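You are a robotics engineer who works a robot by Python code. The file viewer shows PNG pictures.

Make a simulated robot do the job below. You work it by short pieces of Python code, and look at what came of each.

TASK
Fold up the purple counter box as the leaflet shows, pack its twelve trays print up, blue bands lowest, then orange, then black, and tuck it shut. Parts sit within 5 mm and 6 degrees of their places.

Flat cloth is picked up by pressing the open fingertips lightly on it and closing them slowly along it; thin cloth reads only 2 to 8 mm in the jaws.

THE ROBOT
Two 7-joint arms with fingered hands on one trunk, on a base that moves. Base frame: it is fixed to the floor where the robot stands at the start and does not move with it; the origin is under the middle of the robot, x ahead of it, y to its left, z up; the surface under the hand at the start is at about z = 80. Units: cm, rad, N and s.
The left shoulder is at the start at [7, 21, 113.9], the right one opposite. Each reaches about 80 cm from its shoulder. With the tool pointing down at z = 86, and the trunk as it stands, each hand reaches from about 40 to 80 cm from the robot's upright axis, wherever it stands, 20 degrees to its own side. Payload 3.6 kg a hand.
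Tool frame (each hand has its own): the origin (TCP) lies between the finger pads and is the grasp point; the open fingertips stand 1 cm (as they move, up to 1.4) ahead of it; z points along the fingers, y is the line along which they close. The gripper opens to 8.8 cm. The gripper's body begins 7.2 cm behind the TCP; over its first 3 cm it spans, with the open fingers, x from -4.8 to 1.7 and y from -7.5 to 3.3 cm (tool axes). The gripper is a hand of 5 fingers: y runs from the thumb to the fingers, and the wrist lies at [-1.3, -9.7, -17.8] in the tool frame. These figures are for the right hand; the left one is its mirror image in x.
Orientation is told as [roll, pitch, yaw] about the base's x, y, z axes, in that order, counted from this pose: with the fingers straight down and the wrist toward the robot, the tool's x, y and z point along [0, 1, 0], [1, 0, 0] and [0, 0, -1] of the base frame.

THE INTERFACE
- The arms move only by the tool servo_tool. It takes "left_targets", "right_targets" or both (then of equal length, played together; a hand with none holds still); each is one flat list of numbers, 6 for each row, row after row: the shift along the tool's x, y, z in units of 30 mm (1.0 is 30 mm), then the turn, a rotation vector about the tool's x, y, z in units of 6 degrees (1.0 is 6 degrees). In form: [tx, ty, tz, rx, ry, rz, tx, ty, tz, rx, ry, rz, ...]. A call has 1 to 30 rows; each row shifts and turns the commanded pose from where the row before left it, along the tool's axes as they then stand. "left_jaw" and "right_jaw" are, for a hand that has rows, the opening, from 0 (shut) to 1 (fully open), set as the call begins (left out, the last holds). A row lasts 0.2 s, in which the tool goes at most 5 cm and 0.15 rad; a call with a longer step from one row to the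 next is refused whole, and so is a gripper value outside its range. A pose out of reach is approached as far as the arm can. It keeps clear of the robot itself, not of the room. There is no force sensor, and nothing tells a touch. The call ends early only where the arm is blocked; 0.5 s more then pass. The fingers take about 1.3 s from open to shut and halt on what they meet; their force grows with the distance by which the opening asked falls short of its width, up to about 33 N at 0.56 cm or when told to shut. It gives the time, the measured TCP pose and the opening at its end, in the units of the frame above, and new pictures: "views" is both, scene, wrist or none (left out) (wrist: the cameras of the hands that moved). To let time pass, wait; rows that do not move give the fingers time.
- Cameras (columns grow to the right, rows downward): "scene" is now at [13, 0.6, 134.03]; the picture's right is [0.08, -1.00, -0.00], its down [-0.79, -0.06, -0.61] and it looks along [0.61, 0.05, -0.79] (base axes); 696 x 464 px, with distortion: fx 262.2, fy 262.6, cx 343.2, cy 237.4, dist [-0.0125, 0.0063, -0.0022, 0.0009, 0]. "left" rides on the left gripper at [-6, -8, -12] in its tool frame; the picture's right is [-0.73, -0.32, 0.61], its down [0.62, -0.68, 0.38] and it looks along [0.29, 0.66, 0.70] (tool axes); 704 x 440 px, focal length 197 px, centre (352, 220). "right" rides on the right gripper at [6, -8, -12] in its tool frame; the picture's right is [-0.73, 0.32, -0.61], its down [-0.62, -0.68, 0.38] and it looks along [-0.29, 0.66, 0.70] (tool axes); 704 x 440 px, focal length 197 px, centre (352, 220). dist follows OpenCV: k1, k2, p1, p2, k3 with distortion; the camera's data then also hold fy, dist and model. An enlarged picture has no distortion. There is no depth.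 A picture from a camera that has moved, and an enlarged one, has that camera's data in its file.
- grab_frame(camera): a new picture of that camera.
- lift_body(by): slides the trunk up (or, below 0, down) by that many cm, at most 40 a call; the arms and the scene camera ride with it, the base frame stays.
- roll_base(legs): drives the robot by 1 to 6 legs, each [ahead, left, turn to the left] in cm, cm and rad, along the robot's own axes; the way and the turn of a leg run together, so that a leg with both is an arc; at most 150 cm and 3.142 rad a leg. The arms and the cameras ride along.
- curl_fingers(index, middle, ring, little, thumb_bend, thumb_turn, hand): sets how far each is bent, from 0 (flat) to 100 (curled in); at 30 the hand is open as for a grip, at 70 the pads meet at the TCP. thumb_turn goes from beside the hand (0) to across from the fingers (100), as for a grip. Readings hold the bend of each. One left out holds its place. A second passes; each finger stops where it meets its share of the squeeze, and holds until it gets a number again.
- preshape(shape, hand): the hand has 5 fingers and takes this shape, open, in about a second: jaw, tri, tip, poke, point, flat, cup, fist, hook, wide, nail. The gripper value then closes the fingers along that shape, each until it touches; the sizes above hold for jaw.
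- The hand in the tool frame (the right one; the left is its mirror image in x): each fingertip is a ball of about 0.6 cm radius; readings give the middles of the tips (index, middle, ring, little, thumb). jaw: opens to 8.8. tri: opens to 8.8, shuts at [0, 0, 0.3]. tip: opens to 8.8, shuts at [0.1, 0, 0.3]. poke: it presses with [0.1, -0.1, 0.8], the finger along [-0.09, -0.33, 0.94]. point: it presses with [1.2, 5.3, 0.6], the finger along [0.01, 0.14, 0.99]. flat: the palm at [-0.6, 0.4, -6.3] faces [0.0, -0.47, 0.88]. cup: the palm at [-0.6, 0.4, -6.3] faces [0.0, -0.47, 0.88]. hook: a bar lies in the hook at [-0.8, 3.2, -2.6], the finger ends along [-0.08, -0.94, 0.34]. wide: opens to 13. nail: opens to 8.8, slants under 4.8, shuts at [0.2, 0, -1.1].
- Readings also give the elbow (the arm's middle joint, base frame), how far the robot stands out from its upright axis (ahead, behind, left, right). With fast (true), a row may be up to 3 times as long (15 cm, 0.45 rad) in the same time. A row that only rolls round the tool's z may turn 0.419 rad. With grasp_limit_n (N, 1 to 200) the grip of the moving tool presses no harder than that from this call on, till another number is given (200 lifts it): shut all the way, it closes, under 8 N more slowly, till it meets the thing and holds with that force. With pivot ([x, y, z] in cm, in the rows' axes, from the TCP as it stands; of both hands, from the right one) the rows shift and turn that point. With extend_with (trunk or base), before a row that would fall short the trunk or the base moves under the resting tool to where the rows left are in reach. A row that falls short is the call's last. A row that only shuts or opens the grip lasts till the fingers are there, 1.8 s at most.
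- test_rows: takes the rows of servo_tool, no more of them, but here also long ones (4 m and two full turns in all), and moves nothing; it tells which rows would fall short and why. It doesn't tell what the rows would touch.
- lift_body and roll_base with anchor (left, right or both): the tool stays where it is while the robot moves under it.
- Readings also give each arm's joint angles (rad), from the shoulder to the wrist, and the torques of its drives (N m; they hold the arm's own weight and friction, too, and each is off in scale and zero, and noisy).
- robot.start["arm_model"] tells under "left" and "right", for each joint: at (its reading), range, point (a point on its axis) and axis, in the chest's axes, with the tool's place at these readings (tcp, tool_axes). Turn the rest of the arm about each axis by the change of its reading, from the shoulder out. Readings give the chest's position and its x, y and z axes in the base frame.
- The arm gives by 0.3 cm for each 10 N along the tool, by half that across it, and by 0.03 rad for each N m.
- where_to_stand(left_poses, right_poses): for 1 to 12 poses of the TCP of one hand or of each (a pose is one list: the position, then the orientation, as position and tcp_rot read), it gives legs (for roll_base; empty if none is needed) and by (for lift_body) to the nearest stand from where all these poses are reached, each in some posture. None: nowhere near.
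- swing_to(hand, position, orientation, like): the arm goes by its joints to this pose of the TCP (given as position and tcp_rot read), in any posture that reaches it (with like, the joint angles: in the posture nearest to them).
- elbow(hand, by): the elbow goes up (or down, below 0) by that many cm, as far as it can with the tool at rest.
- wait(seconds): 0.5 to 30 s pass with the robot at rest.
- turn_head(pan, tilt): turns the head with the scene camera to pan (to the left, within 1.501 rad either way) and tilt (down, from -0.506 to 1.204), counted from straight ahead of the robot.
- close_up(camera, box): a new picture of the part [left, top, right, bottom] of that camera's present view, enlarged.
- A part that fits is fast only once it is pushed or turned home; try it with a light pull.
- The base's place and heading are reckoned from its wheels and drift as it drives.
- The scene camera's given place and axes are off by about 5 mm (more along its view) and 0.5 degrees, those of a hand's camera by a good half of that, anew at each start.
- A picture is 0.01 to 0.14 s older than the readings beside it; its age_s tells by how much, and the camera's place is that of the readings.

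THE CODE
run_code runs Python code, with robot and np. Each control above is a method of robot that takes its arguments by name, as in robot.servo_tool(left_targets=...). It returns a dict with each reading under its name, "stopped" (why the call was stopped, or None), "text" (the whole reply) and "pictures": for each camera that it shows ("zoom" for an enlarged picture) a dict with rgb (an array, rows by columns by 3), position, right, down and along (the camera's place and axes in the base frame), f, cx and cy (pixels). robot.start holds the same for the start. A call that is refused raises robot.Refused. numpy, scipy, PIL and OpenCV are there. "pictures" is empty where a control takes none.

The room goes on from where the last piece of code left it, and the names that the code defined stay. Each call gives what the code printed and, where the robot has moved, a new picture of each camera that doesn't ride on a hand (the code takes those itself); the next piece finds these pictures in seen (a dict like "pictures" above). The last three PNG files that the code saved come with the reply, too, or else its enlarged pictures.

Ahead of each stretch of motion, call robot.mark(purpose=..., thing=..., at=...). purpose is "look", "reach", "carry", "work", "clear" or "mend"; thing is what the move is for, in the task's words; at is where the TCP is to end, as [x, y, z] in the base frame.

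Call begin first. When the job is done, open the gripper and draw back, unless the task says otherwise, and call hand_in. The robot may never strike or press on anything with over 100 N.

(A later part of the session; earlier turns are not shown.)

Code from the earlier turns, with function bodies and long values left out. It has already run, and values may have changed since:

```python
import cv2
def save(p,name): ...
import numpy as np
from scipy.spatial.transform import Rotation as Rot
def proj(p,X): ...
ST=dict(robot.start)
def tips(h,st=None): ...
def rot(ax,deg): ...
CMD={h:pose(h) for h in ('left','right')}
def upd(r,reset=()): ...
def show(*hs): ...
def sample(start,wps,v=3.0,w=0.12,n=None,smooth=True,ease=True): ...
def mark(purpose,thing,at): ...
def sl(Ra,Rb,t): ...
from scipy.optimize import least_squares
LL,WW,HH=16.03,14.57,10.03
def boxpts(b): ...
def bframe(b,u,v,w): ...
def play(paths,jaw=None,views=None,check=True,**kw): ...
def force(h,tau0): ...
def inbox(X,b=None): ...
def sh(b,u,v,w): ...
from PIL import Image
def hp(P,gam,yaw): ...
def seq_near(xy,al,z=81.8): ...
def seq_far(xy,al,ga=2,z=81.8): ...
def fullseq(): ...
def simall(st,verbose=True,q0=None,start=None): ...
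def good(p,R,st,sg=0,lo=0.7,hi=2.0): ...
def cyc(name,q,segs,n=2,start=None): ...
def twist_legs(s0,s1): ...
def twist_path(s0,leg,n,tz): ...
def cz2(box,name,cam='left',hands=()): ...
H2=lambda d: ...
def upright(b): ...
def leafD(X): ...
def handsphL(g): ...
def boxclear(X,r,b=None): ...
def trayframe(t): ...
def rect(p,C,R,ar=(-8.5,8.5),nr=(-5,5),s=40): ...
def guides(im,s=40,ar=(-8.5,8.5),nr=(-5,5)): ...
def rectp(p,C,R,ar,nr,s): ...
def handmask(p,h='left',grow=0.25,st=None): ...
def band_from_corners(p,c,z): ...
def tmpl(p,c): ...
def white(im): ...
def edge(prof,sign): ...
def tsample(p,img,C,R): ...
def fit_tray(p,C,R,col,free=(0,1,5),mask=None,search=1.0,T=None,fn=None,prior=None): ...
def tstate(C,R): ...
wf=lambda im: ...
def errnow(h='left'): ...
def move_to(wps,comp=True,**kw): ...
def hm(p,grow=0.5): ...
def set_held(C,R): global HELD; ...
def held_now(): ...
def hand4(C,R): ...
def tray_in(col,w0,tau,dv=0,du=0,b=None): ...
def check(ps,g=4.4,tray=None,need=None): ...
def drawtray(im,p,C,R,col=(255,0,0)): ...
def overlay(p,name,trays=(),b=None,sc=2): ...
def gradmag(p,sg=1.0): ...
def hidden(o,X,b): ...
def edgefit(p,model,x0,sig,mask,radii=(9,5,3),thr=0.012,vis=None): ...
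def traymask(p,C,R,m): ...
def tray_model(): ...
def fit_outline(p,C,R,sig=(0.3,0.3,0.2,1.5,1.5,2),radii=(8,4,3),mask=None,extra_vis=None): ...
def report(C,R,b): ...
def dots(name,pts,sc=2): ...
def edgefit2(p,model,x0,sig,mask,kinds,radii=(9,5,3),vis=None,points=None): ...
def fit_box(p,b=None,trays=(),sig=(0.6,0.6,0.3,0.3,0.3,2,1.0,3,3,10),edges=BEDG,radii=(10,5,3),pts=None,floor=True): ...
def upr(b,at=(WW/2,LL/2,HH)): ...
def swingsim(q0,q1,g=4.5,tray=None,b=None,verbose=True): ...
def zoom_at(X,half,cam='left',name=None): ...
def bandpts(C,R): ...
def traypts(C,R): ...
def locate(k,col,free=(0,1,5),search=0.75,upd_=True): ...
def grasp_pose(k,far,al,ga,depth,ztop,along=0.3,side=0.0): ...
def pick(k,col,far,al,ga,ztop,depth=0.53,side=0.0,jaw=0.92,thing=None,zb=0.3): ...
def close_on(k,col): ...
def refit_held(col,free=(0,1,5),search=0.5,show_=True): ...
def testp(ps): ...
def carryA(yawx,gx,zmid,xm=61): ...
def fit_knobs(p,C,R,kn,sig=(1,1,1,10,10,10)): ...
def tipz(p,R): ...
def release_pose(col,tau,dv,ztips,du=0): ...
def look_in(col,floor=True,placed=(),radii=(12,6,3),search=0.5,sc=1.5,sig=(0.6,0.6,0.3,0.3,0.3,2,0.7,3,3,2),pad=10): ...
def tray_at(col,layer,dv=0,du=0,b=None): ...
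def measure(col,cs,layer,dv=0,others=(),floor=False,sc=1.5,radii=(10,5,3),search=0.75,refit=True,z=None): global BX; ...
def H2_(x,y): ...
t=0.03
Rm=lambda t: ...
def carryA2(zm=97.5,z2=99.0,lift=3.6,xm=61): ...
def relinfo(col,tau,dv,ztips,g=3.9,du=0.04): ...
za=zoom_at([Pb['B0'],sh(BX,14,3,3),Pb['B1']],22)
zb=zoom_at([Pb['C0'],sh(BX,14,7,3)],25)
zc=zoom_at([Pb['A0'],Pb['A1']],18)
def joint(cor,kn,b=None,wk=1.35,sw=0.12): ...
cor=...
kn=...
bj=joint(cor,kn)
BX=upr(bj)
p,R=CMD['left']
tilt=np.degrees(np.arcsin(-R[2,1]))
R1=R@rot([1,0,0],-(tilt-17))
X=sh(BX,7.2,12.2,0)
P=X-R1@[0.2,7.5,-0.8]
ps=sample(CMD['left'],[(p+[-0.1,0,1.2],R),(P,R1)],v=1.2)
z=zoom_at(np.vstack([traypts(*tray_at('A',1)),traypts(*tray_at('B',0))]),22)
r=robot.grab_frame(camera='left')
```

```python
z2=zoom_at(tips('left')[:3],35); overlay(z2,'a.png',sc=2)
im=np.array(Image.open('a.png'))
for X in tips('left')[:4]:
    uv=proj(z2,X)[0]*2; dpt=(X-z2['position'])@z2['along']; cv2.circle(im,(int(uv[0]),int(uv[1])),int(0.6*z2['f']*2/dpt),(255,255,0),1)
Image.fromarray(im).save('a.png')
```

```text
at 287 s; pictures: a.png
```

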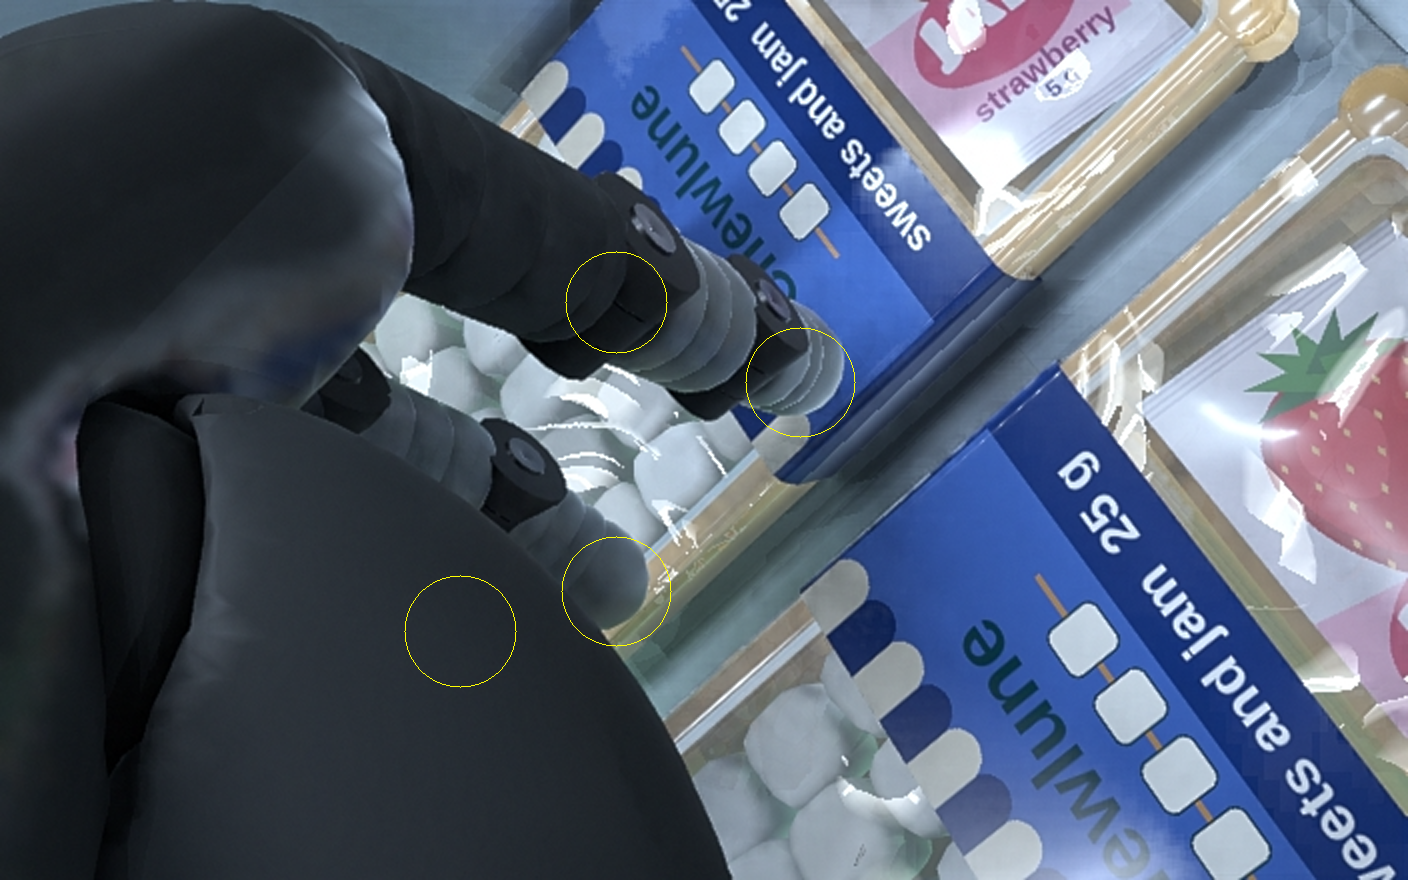

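```python
p,R=CMD['left']
play({'left':[(p+[0,0.15,-0.25],R)]},grasp_limit_n=25)
upd(robot.curl_fingers(hand='left',index=13,middle=13))
print(ST['left_bend'],np.array(ST['left_fingertips']),tips('left').round(2),inbox(tips('left')).round(2))
z=zoom_at(np.vstack([traypts(*tray_at('A',1)),traypts(*tray_at('B',0))]),22); overlay(z,'a.png',[tray_at('B',0,0.0)],BX,sc=1)
```

```text
[13.0, 13.0, 45.0, 45.0, 52.0, 99.0] [[-0.67  6.86 -0.81]
 [ 0.86  7.3  -0.37]
 [ 2.24  3.37  0.04]
 [ 3.58  3.6  -1.08]
 [ 0.07 -3.47  0.32]] [[57.46 16.99 83.59]
 [57.04 15.48 83.08]
 [60.79 13.79 83.88]
 [60.13 12.53 84.92]
 [67.57 15.44 85.56]] [[ 7.92 11.45  3.15]
 [ 6.39 11.78  2.64]
 [ 4.93  7.94  3.44]
 [ 3.63  8.52  4.48]
 [ 6.97  1.26  5.12]]
at 289 s; pictures: scene, a.png
```

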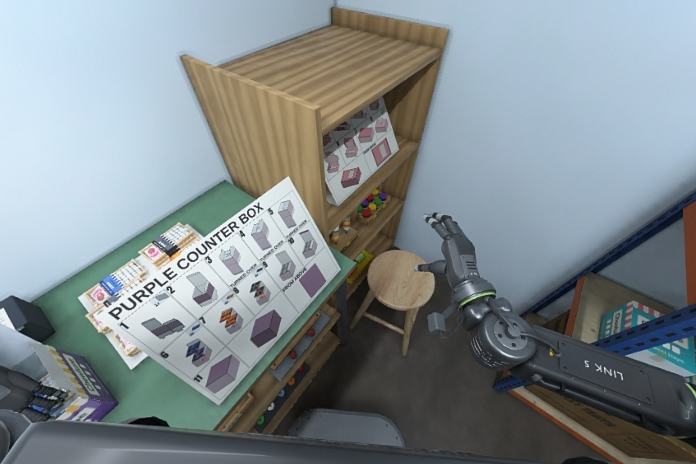

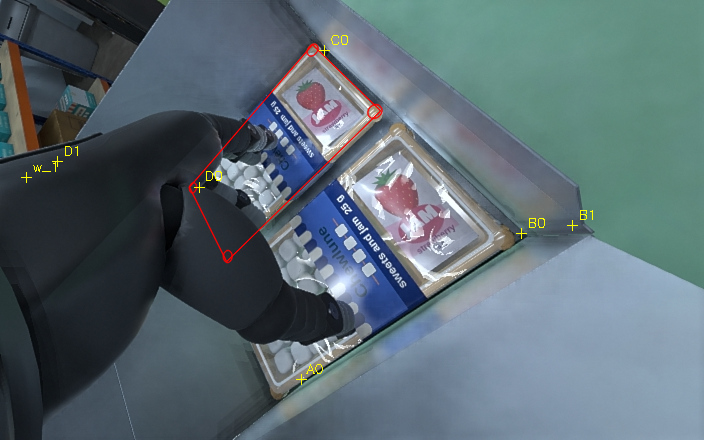

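```python
p,R=CMD['left']; u_,v_=BX['R'][:,0],BX['R'][:,1]
P1=p+0.85*u_+0.9*v_
o=check([(P1+[0,0,-0.3],R),(P1+[0,0,-1],R)],3.5)
play({'left':[(p+0.5*(P1-p)+[0,0,-0.15],R),(P1+[0,0,-0.45],R),(P1+[0,0,-0.8],R),(P1+[0,0,-1.0],R)]})
print(ST['left_bend'],np.array(ST['left_fingertips'])[:2],tips('left')[:2].round(2),inbox(tips('left')).round(2))
zP=zoom_at(np.vstack([traypts(*tray_at('B',0))]),14); overlay(zP,'a.png',[tray_at('B',0,0.0)],BX,sc=2)
```

```text
rows 2 {'Kw': (1.7, 'th', 1), 'l': (2.6, 'thP+', 0)} arm: m 0.39 clr 18.9 err 0.0 [ 1.15  1.75 -2.12  1.35 -0.99  1.    0.2 ] [ 49.  21. 126.]
[13.0, 13.0, 45.0, 45.0, 51.0, 99.0] [[-0.67  6.86 -0.81]
 [ 0.94  7.34 -0.38]] [[56.44 17.77 82.86]
 [55.98 16.18 82.36]] [[ 8.64 12.51  2.42]
 [ 7.03 12.89  1.92]
 [ 5.65  9.    2.7 ]
 [ 4.35  9.57  3.75]
 [ 7.7   2.31  4.35]]
at 291 s; pictures: scene, a.png
```

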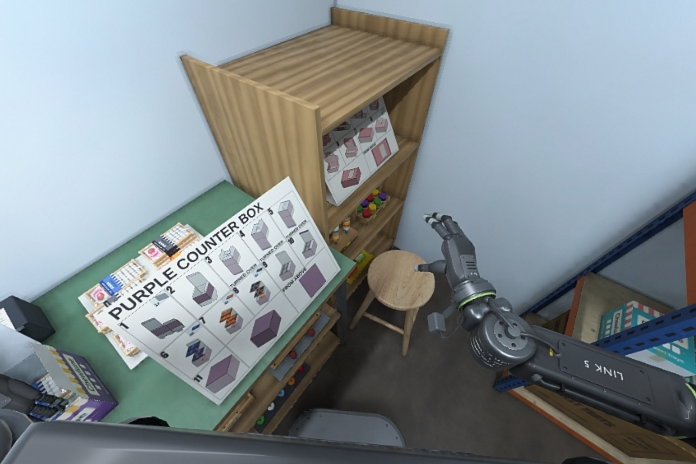

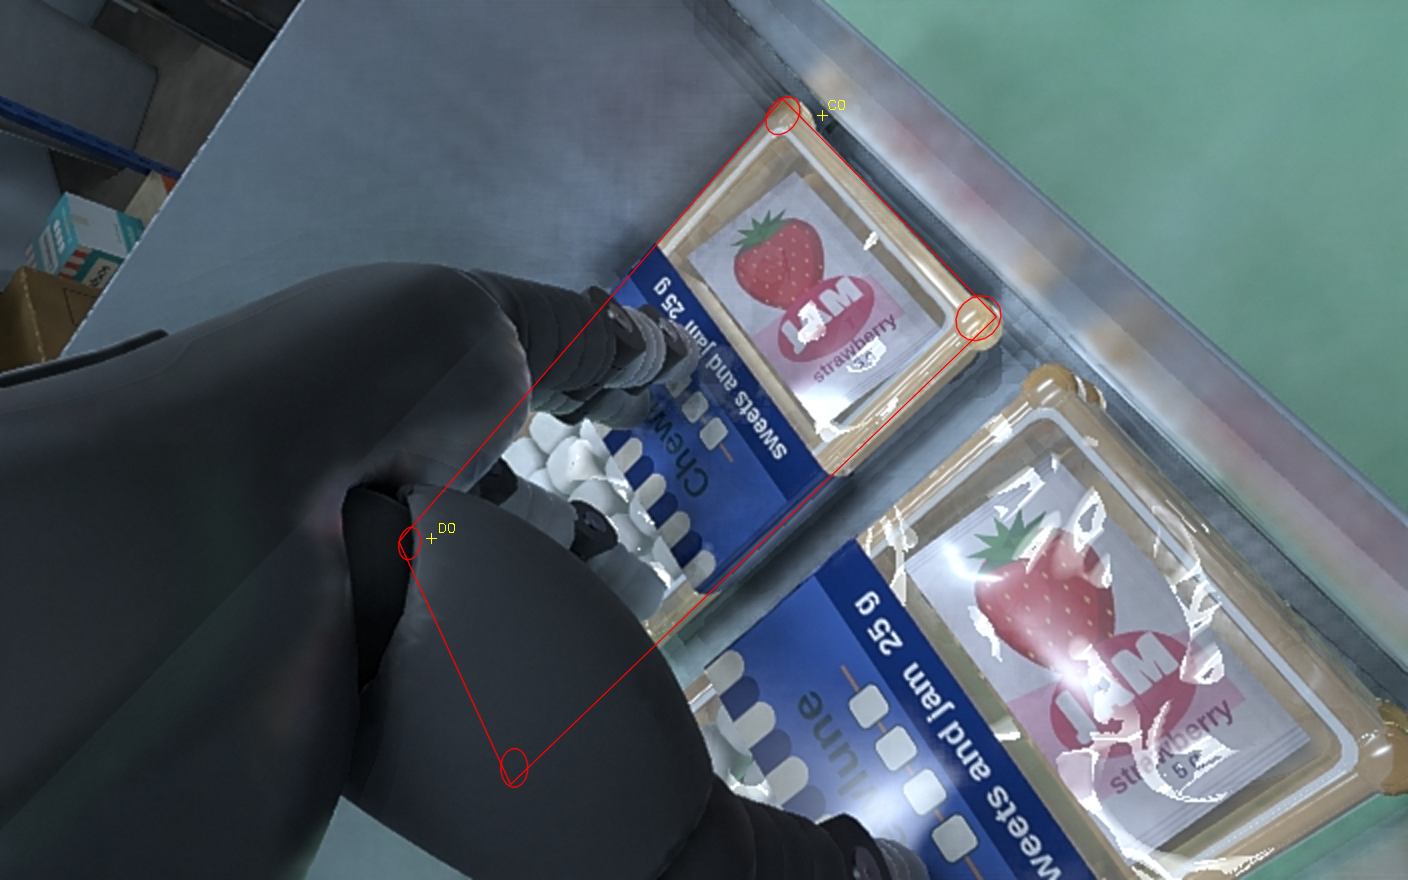

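```python
show('left'); Pb=boxpts(BX)
za=zoom_at([Pb['B0'],sh(BX,14,3,3),Pb['B1']],22); overlay(za,'a.png',sc=2)
zb=zoom_at([Pb['C0'],sh(BX,14,8.5,1.5)],12); overlay(zb,'b.png',sc=2)
zc=zoom_at([Pb['C1'],Pb['C0']],14); overlay(zc,'c.png',sc=2)
```

```text
left p [63.17 16.57 84.09] z [ 0.29 -0.05 -0.96] y [-0.95  0.07 -0.29] err [-0.02  0.07  0.32] 0.3deg gap 8.98 q [ 1.14  1.76 -2.11  1.35 -0.98  1.    0.2 ]
at 291 s; pictures: a.png, b.png, c.png
```

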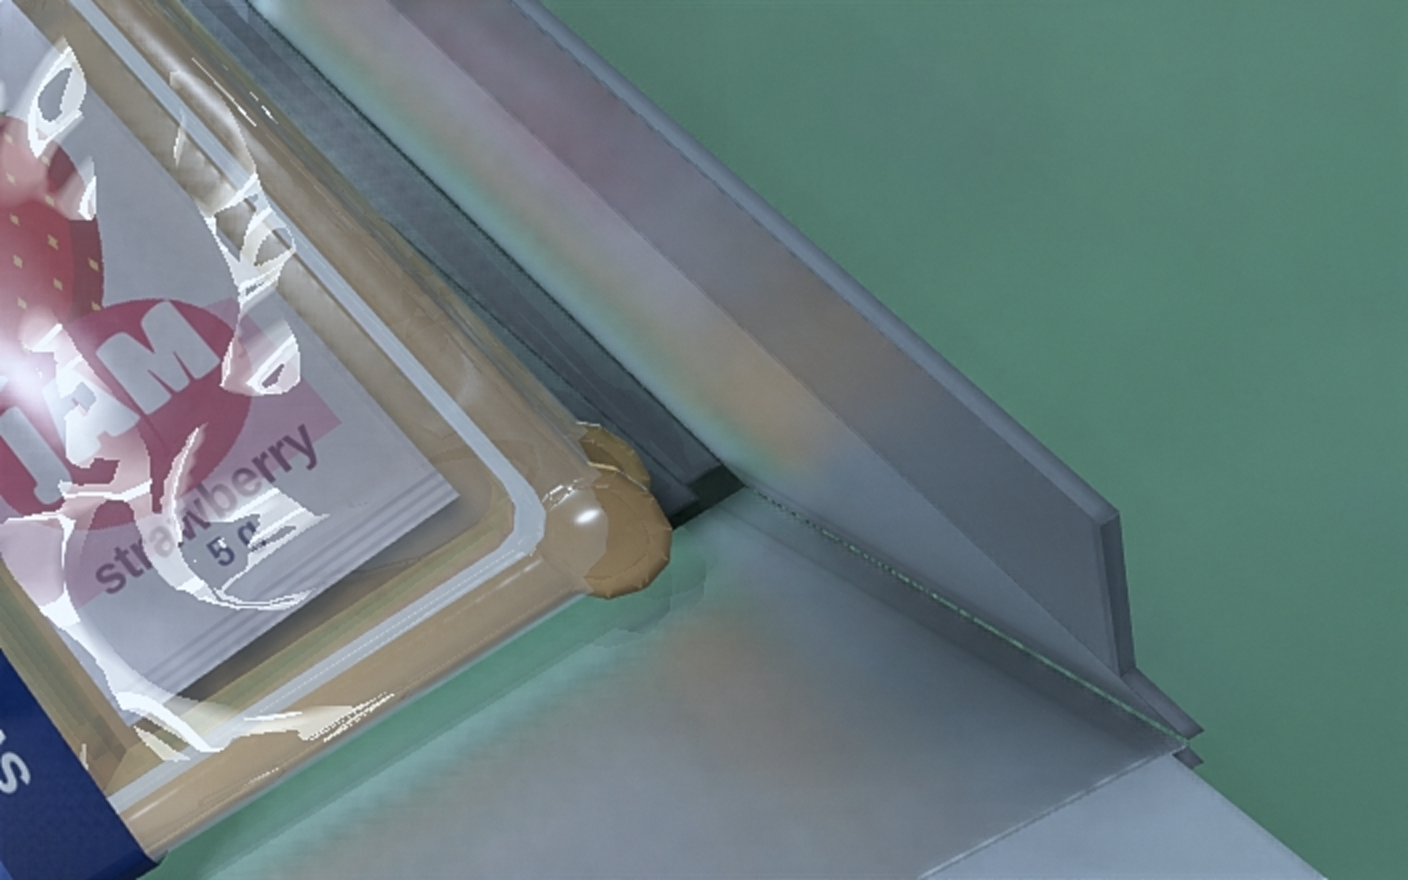

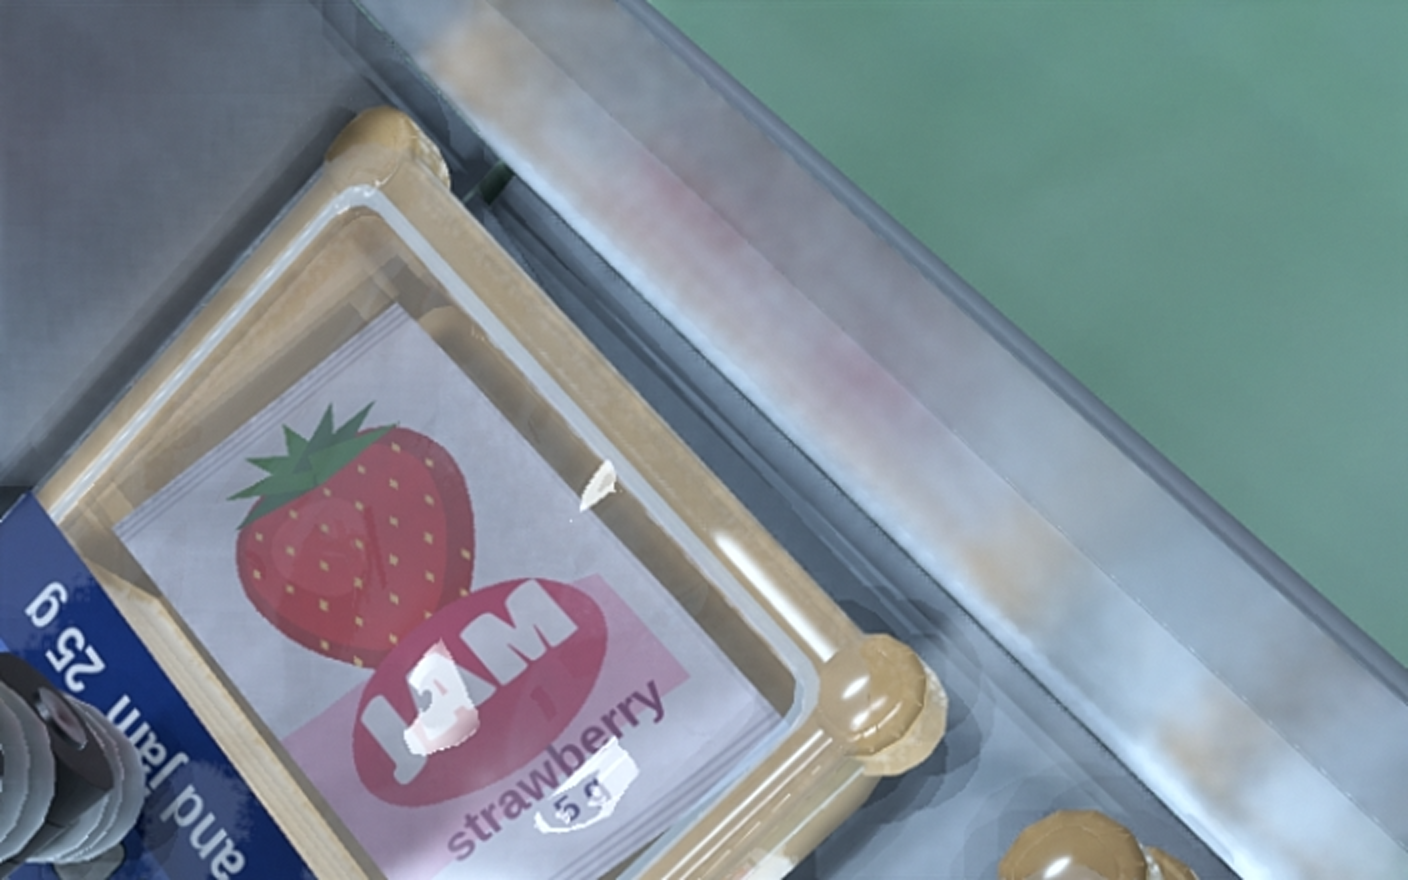

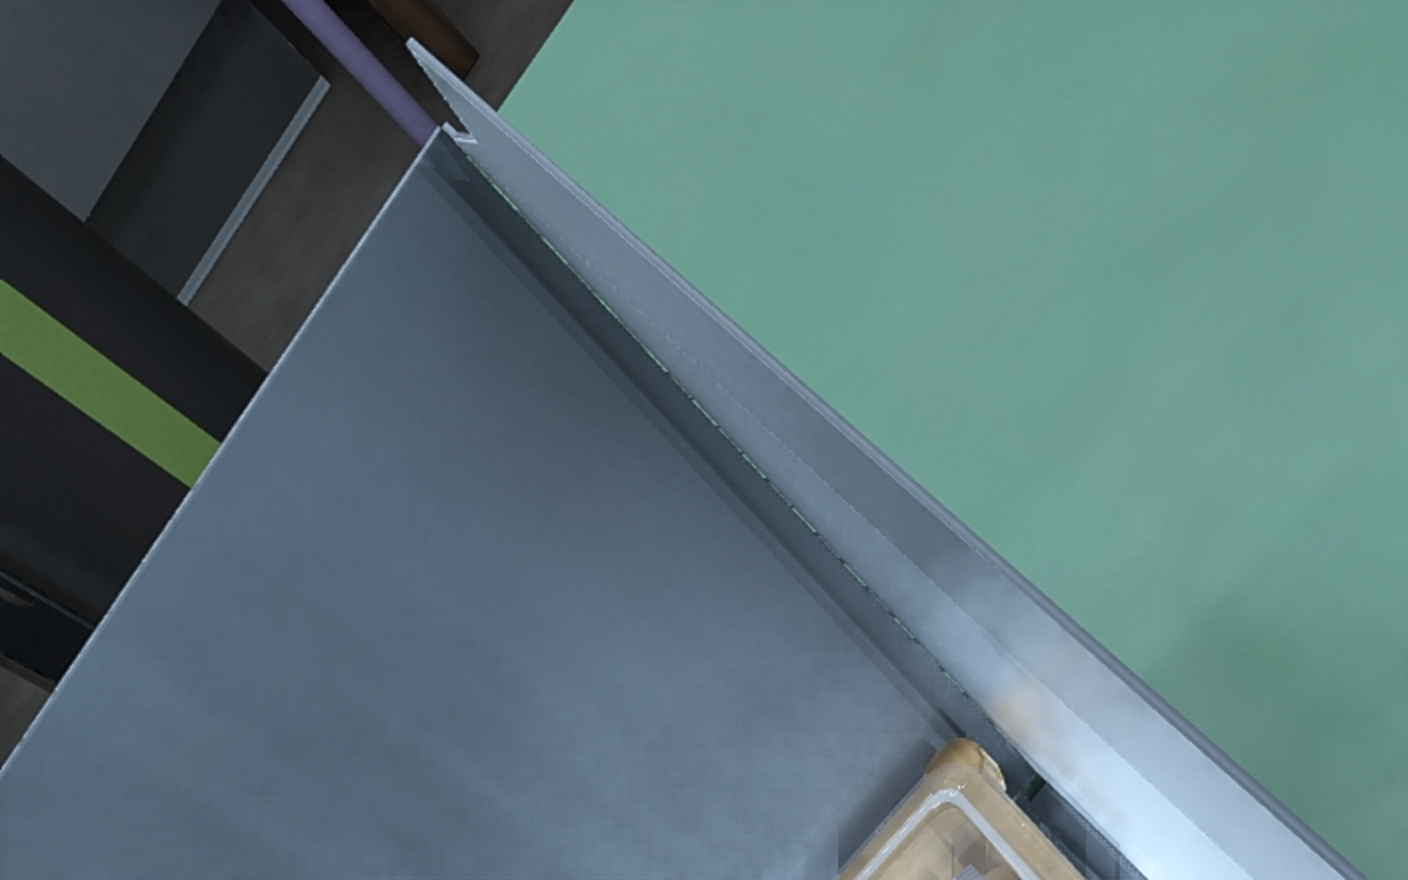

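```python
cor=[(za,(WW-t,t,0.0),H2_(744,486)),(za,(WW-t,t,HH),H2_(1186,745)),(zc,(WW-t,LL-t,HH),H2_(442,128)),(zb,(WW-t,LL-t,0),H2_(503,164))]
kn=[('A2',za,(1,-1),H2_(603,535)),('B1',zb,(1,-1),H2_(875,697)),('B1',zb,(1,1),H2_(382,158))]
bj=joint(cor,kn); print(bj['p'],bj['phi']); BX=upr(bj); BX['l']=-41
p,R=CMD['left']; v_=BX['R'][:,1]
play({'left':[(p-0.25*v_+[0,0,0.1],R),(p-0.52*v_+[0,0,0.13],R)]}); show('left')
print(ST['left_bend'],np.array(ST['left_fingertips'])[:2],tips('left')[:2].round(2))
zb=zoom_at([Pb['C0'],sh(BX,14,8.0,1.5)],14); overlay(zb,'b.png',sc=2)
za=zoom_at([Pb['B0'],sh(BX,14,3,3),Pb['B1']],22); overlay(za,'a.png',sc=1)
```

```text
[ 0.22  0.15 -0.14 -0.14  0.23 -0.29  0.04  0.01] {'A2': array([7.04, 3.6 , 1.  ]), 'B1': array([ 7.17, 12.54,  0.59])}
[-0.1  0.2  0.  -0.1 -0.2  0.1  0.3 -0.1 -0.  -0.   0.  -0.1 -0.   0.1 -0.  -0.3]
[68.59  8.51 80.29] 92.23434263808133
left p [63.82 16.49 84.08] z [ 0.29 -0.05 -0.96] y [-0.95  0.07 -0.29] err [0.11 0.02 0.18] 0.1deg gap 8.98 q [ 1.14  1.76 -2.11  1.33 -0.98  1.01  0.19]
[13.0, 12.0, 45.0, 45.0, 47.0, 99.0] [[-0.67  6.86 -0.81]
 [ 0.93  7.5  -0.56]] [[57.1  17.7  82.82]
 [56.43 16.14 82.44]]
at 292 s; pictures: scene, b.png, a.png
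```

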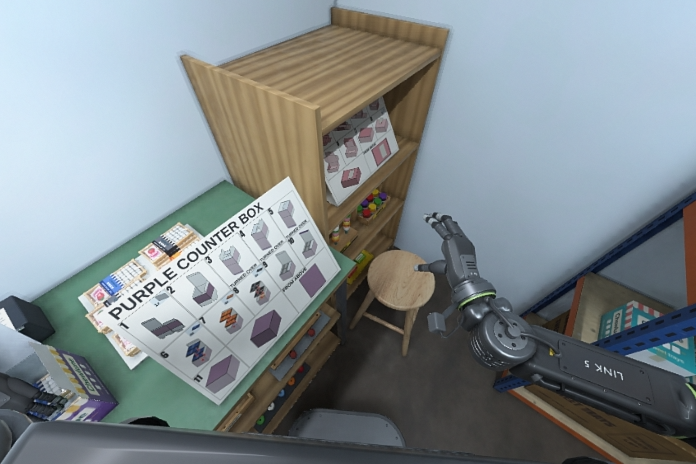

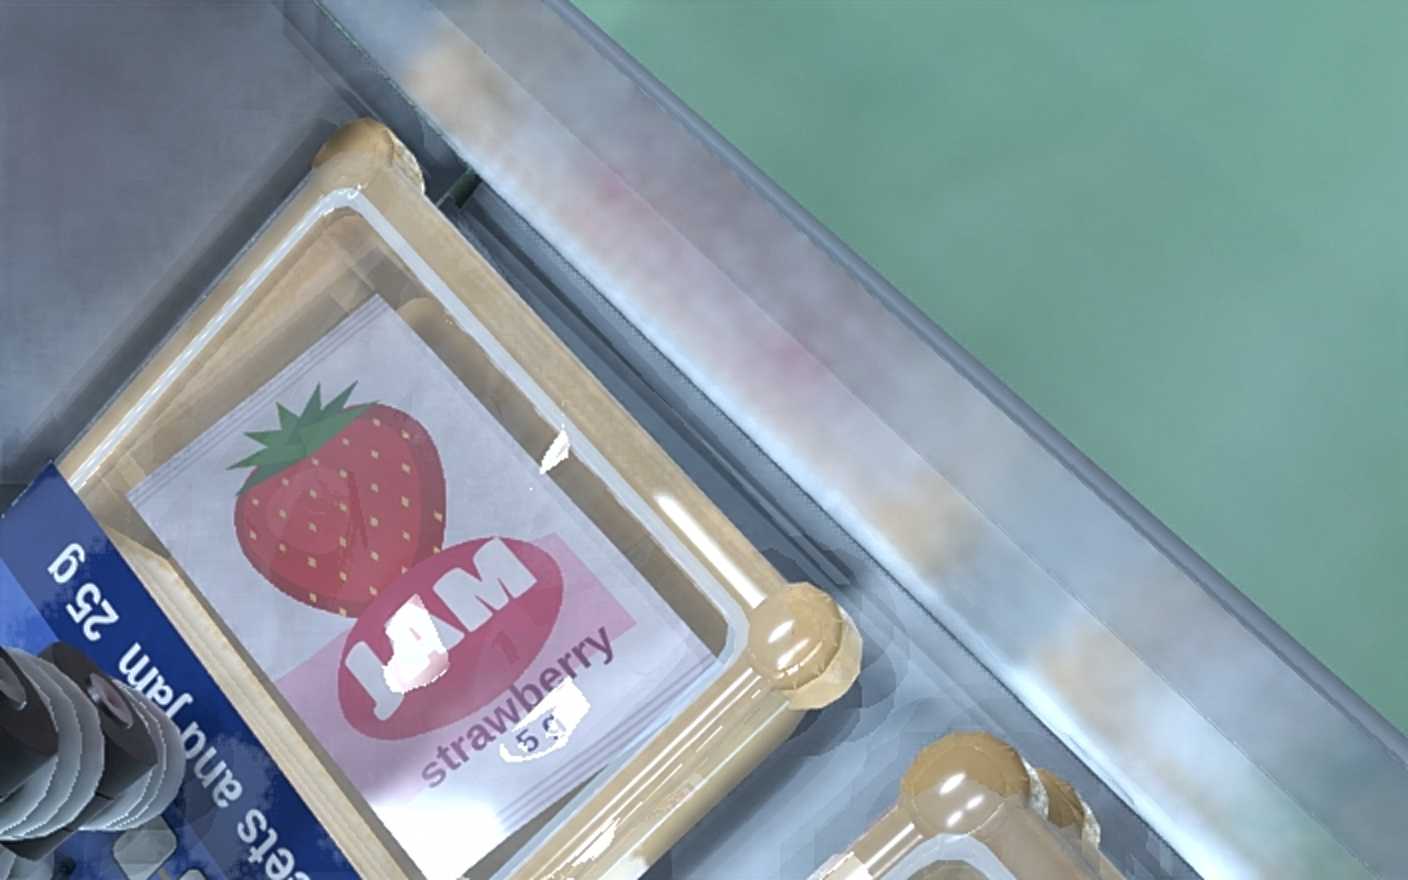

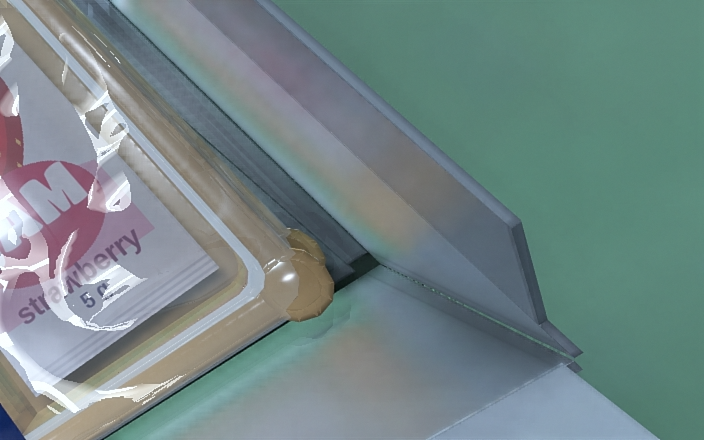

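```python
cor=[(za,(WW-t,t,0.0),np.array([380.,263])),(za,(WW-t,t,HH),np.array([573.,361])),(zb,(WW-t,LL-t,0),H2_(472,168))]
kn=[('A2',za,(1,-1),np.array([299.,290])),('A2',zb,(1,1),H2_(966,795)),('B1',zb,(1,-1),H2_(797,641)),('B1',zb,(1,1),H2_(362,165))]
bj=joint(cor,kn); print(bj['p'],bj['phi'],BX['p'])
```

```text
[-0.05 -0.07  0.12  0.04  0.12  0.06  0.08  0.08] {'A2': array([7.07, 3.63, 0.47]), 'B1': array([ 7.15, 12.44,  0.65])}
[ 0.2  0.3 -0.  -0.1 -0.2 -0.2 -0.1 -0.3  0.3  0.4  0.2  0.1 -0.2 -0.1 -0.4 -0.2]
[68.58  8.48 80.4 ] 92.31445774300009 [68.63  8.53 80.3 ]
at 292 s; pictures: none, as the robot has not moved
```

```python
p,R=CMD['left']; v_=BX['R'][:,1]; u_=BX['R'][:,0]
play({'left':[(p+[0,0,0.45],R),(p-0.4*v_+0.1*u_+[0,0,0.55],R)]})
upd(robot.curl_fingers(hand='left',index=0,middle=0,ring=0,little=0,thumb_bend=52)); show('left')
print(ST['left_bend'],np.array(ST['left_fingertips']),tips('left').round(2),inbox(tips('left')).round(2))
tau0=np.array(ST['left_joint torques'])
z=zoom_at(np.vstack([traypts(*tray_at('A',1)),traypts(*tray_at('B',0))]),22); overlay(z,'a.png',sc=2)
```

```text
left p [64.11 16.74 84.47] z [ 0.29 -0.05 -0.96] y [-0.95  0.07 -0.29] err [-0.01  0.19  0.02] 0.1deg gap 9.58 q [ 1.14  1.76 -2.09  1.32 -0.99  1.03  0.19]
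[0.0, 0.0, 5.0, 23.0, 59.0, 100.0] [[-1.05  8.06 -2.07]
 [ 0.92  8.93 -1.43]
 [ 2.69  7.73 -1.71]
 [ 3.98  5.08 -1.83]
 [ 0.03 -2.66  0.37]] [[55.92 18.49 84.05]
 [55.1  16.55 83.24]
 [56.02 14.72 83.91]
 [58.4  13.25 84.84]
 [66.75 16.5  84.9 ]] [[ 9.12 13.32  3.75]
 [ 7.14 14.01  2.94]
 [ 5.37 12.98  3.61]
 [ 4.05 10.51  4.54]
 [ 7.83  2.38  4.6 ]]
at 294 s; pictures: scene, a.png
```

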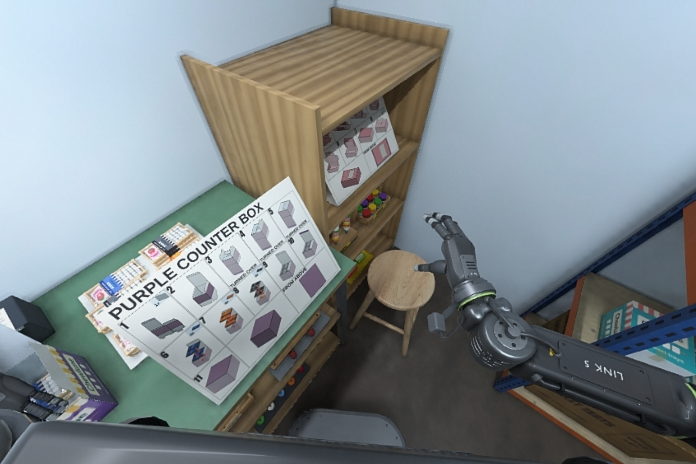

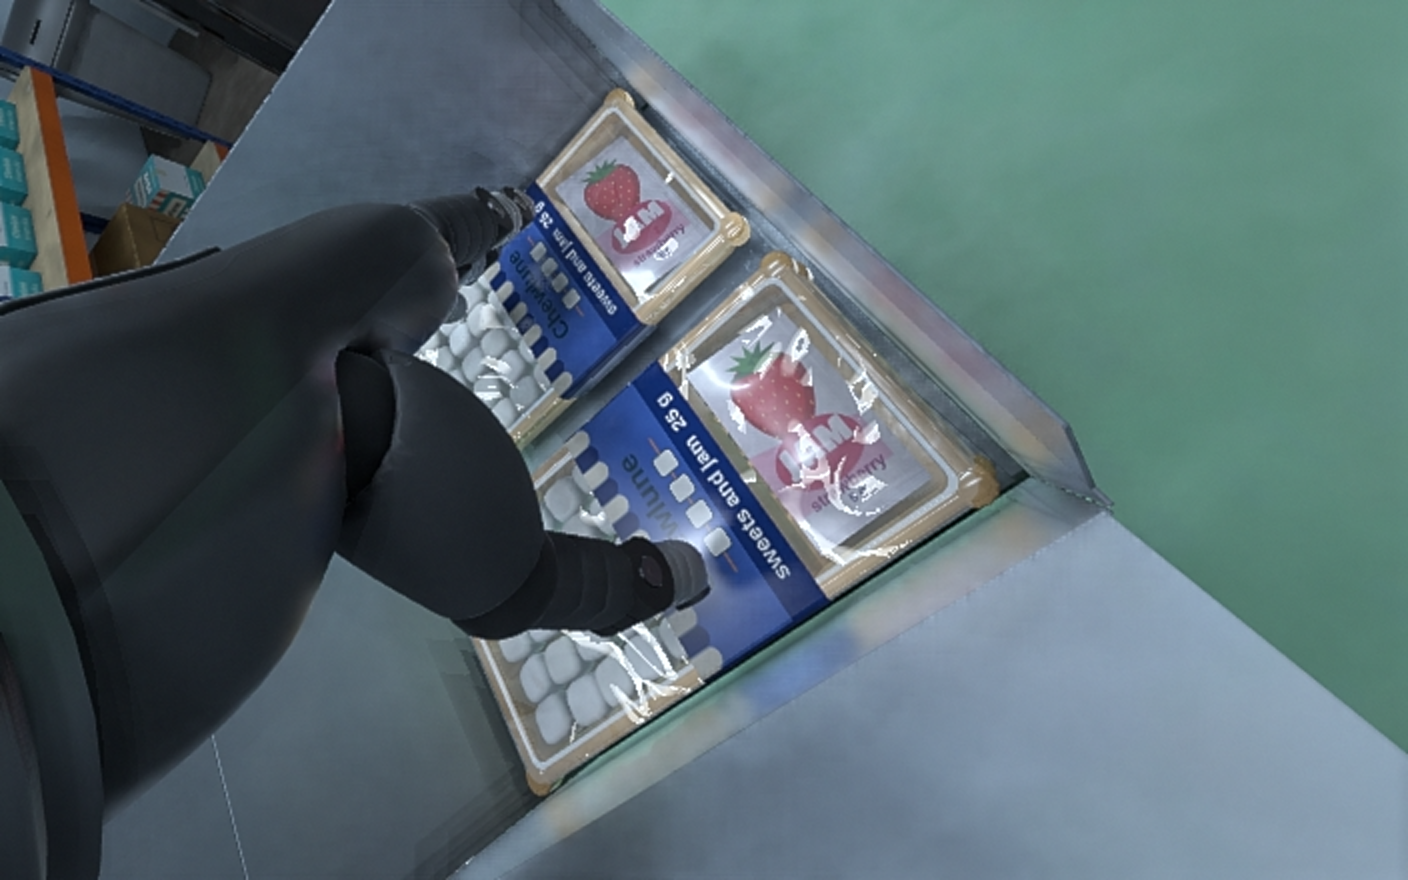

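```python
p,R=CMD['left']; tp=np.array(ST['left_fingertips'][1]); X=p+R@tp
R1=R@rot([1,0,0],3.5); P1=X+[0,0,-1.04]-R1@tp
o=check([(P1,R1),(P1-0.5*v_,R1)],2.7)
play({'left':[(p+0.5*(P1-p),sl(R,R1,0.7)),(P1+[0,0,0.15],R1),(P1,R1)]}); show('left')
print(ST['left_bend'],np.array(ST['left_fingertips'])[1],tips('left').round(2)); print(force('left',tau0).round(1))
```

```text
rows 2 {'Kw': (1.4, 'th', 1), 'l': (2.3, 'thP+', 1)} arm: m 0.46 clr 19.1 err 0.0 [ 1.14  1.76 -2.1   1.35 -1.01  0.95  0.21] [ 49.  21. 126.]
left p [64.03 16.7  83.9 ] z [ 0.35 -0.06 -0.94] y [-0.93  0.07 -0.35] err [ 0.    0.13 -0.06] 0.2deg gap 10.18 q [ 1.13  1.79 -2.1   1.38 -1.02  0.93  0.22]
[0.0, 0.0, 0.0, 3.0, 32.0, 100.0] [ 0.89  9.05 -1.81] [[55.88 18.45 82.96]
 [54.88 16.57 82.43]
 [55.49 14.77 82.99]
 [56.82 12.98 84.46]
 [67.23 16.61 84.7 ]]
[ 0.  -0.1 -1.1]
at 295 s; pictures: scene
```

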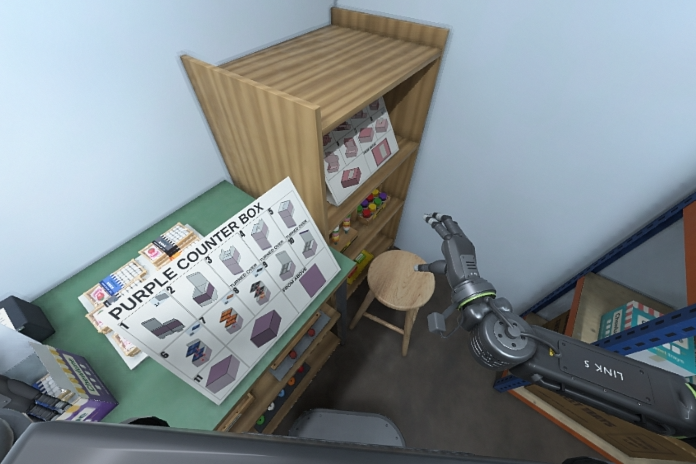

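```python
p,R=CMD['left']
play({'left':[(p-0.22*v_+[0,0,-0.06],R),(p-0.45*v_+[0,0,-0.08],R)]}); show('left')
print(ST['left_bend'],np.array(ST['left_fingertips'])[1],tips('left').round(2)); print(force('left',tau0).round(1))
Pb=boxpts(BX)
zb=zoom_at([Pb['C0'],sh(BX,14,8.0,1.5)],14); overlay(zb,'b.png',sc=2)
za=zoom_at([Pb['B0'],sh(BX,14,3,3),Pb['B1']],22); overlay(za,'a.png',sc=1)
```

```text
left p [64.42 16.64 83.83] z [ 0.35 -0.06 -0.94] y [-0.93  0.07 -0.35] err [-0.06  0.1  -0.05] 0.2deg gap 10.76 q [ 1.13  1.77 -2.1   1.36 -1.    0.94  0.2 ]
[0.0, 0.0, 0.0, 0.0, 32.0, 100.0] [ 0.89  9.05 -1.81] [[56.12 18.32 82.84]
 [55.27 16.51 82.36]
 [55.88 14.71 82.92]
 [56.77 12.87 84.62]
 [68.12 16.27 84.76]]
[-0.3 -0.  -0.2]
at 296 s; pictures: scene, b.png, a.png
```

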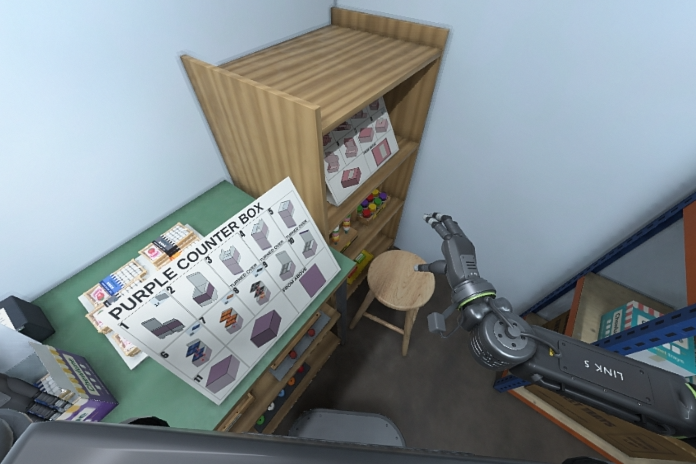

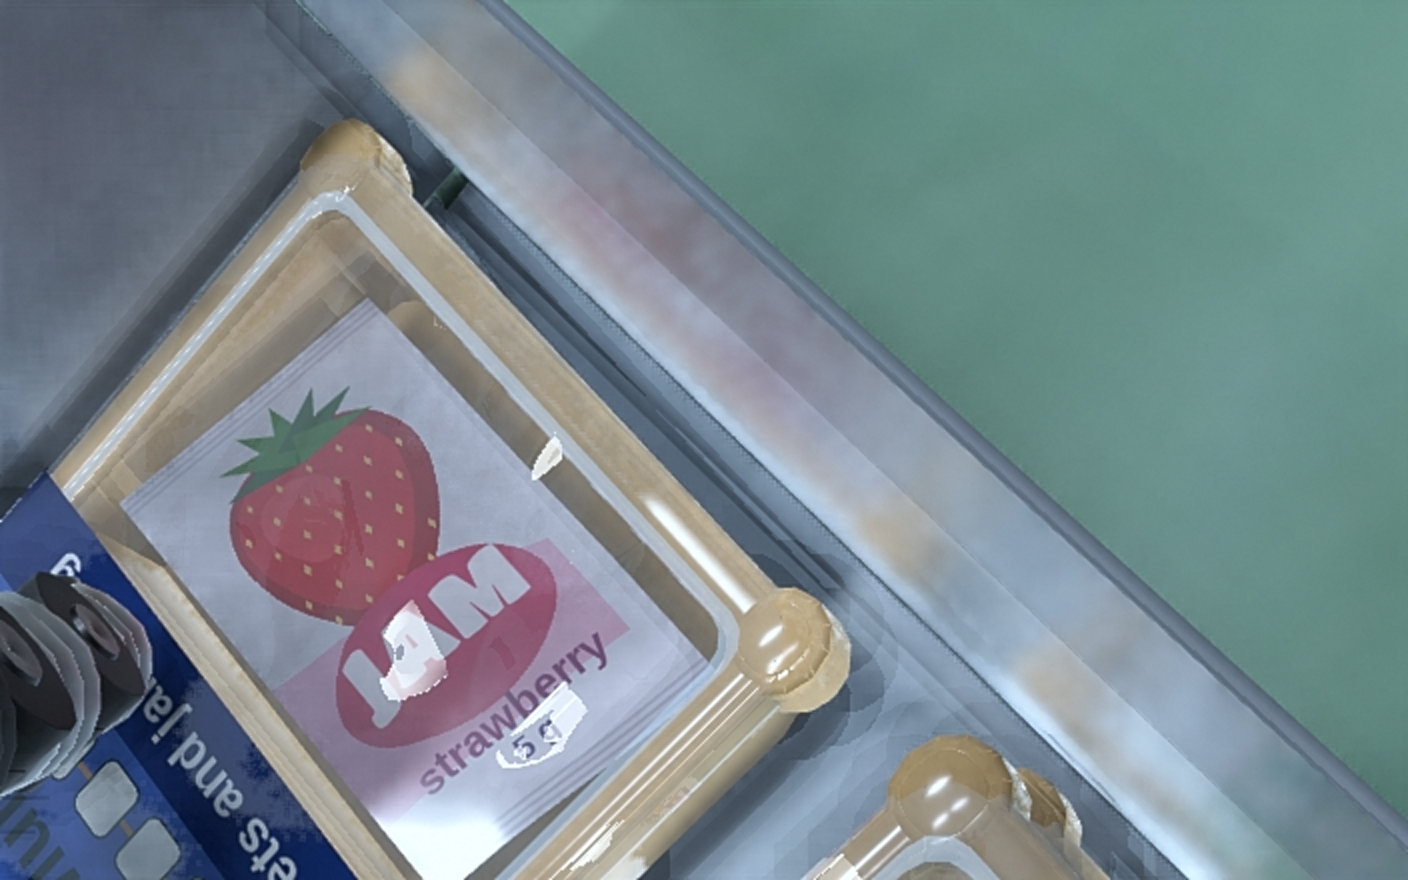

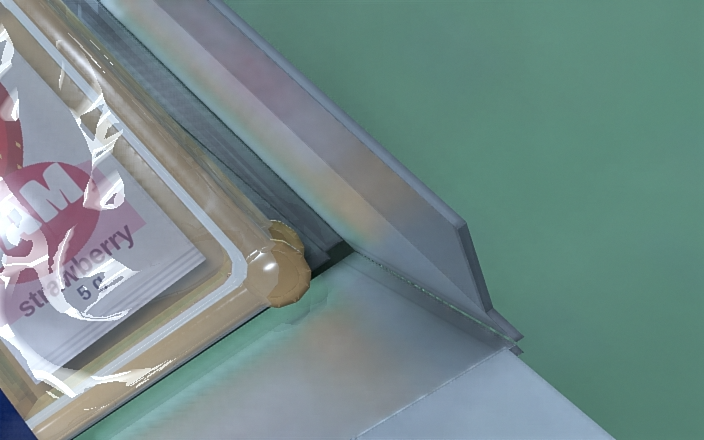

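```python
print(np.array(ST['left_fingertips']), inbox(tips('left')).round(2))
def tipsview(z2,name):
    overlay(z2,name,sc=2); im=np.array(Image.open(name))
    for X in tips('left'):
        uv=proj(z2,X)[0]*2; dpt=(X-z2['position'])@z2['along']; cv2.circle(im,(int(uv[0]),int(uv[1])),int(0.6*z2['f']*2/dpt),(255,255,0),1)
    Image.fromarray(im).save(name)
tipsview(zoom_at(tips('left'),35),'a.png')
tipsview(zoom_at(tips('left')[:3],22),'b.png')
```

```text
[[-0.97  8.21 -2.07]
 [ 0.89  9.05 -1.81]
 [ 2.65  8.15 -2.01]
 [ 4.45  6.59 -3.17]
 [ 0.07 -3.81  0.44]] [[ 8.97 13.1   2.54]
 [ 7.11 13.84  2.06]
 [ 5.35 13.12  2.62]
 [ 3.58 12.11  4.31]
 [ 7.69  1.    4.46]]
at 296 s; pictures: a.png, b.png
```

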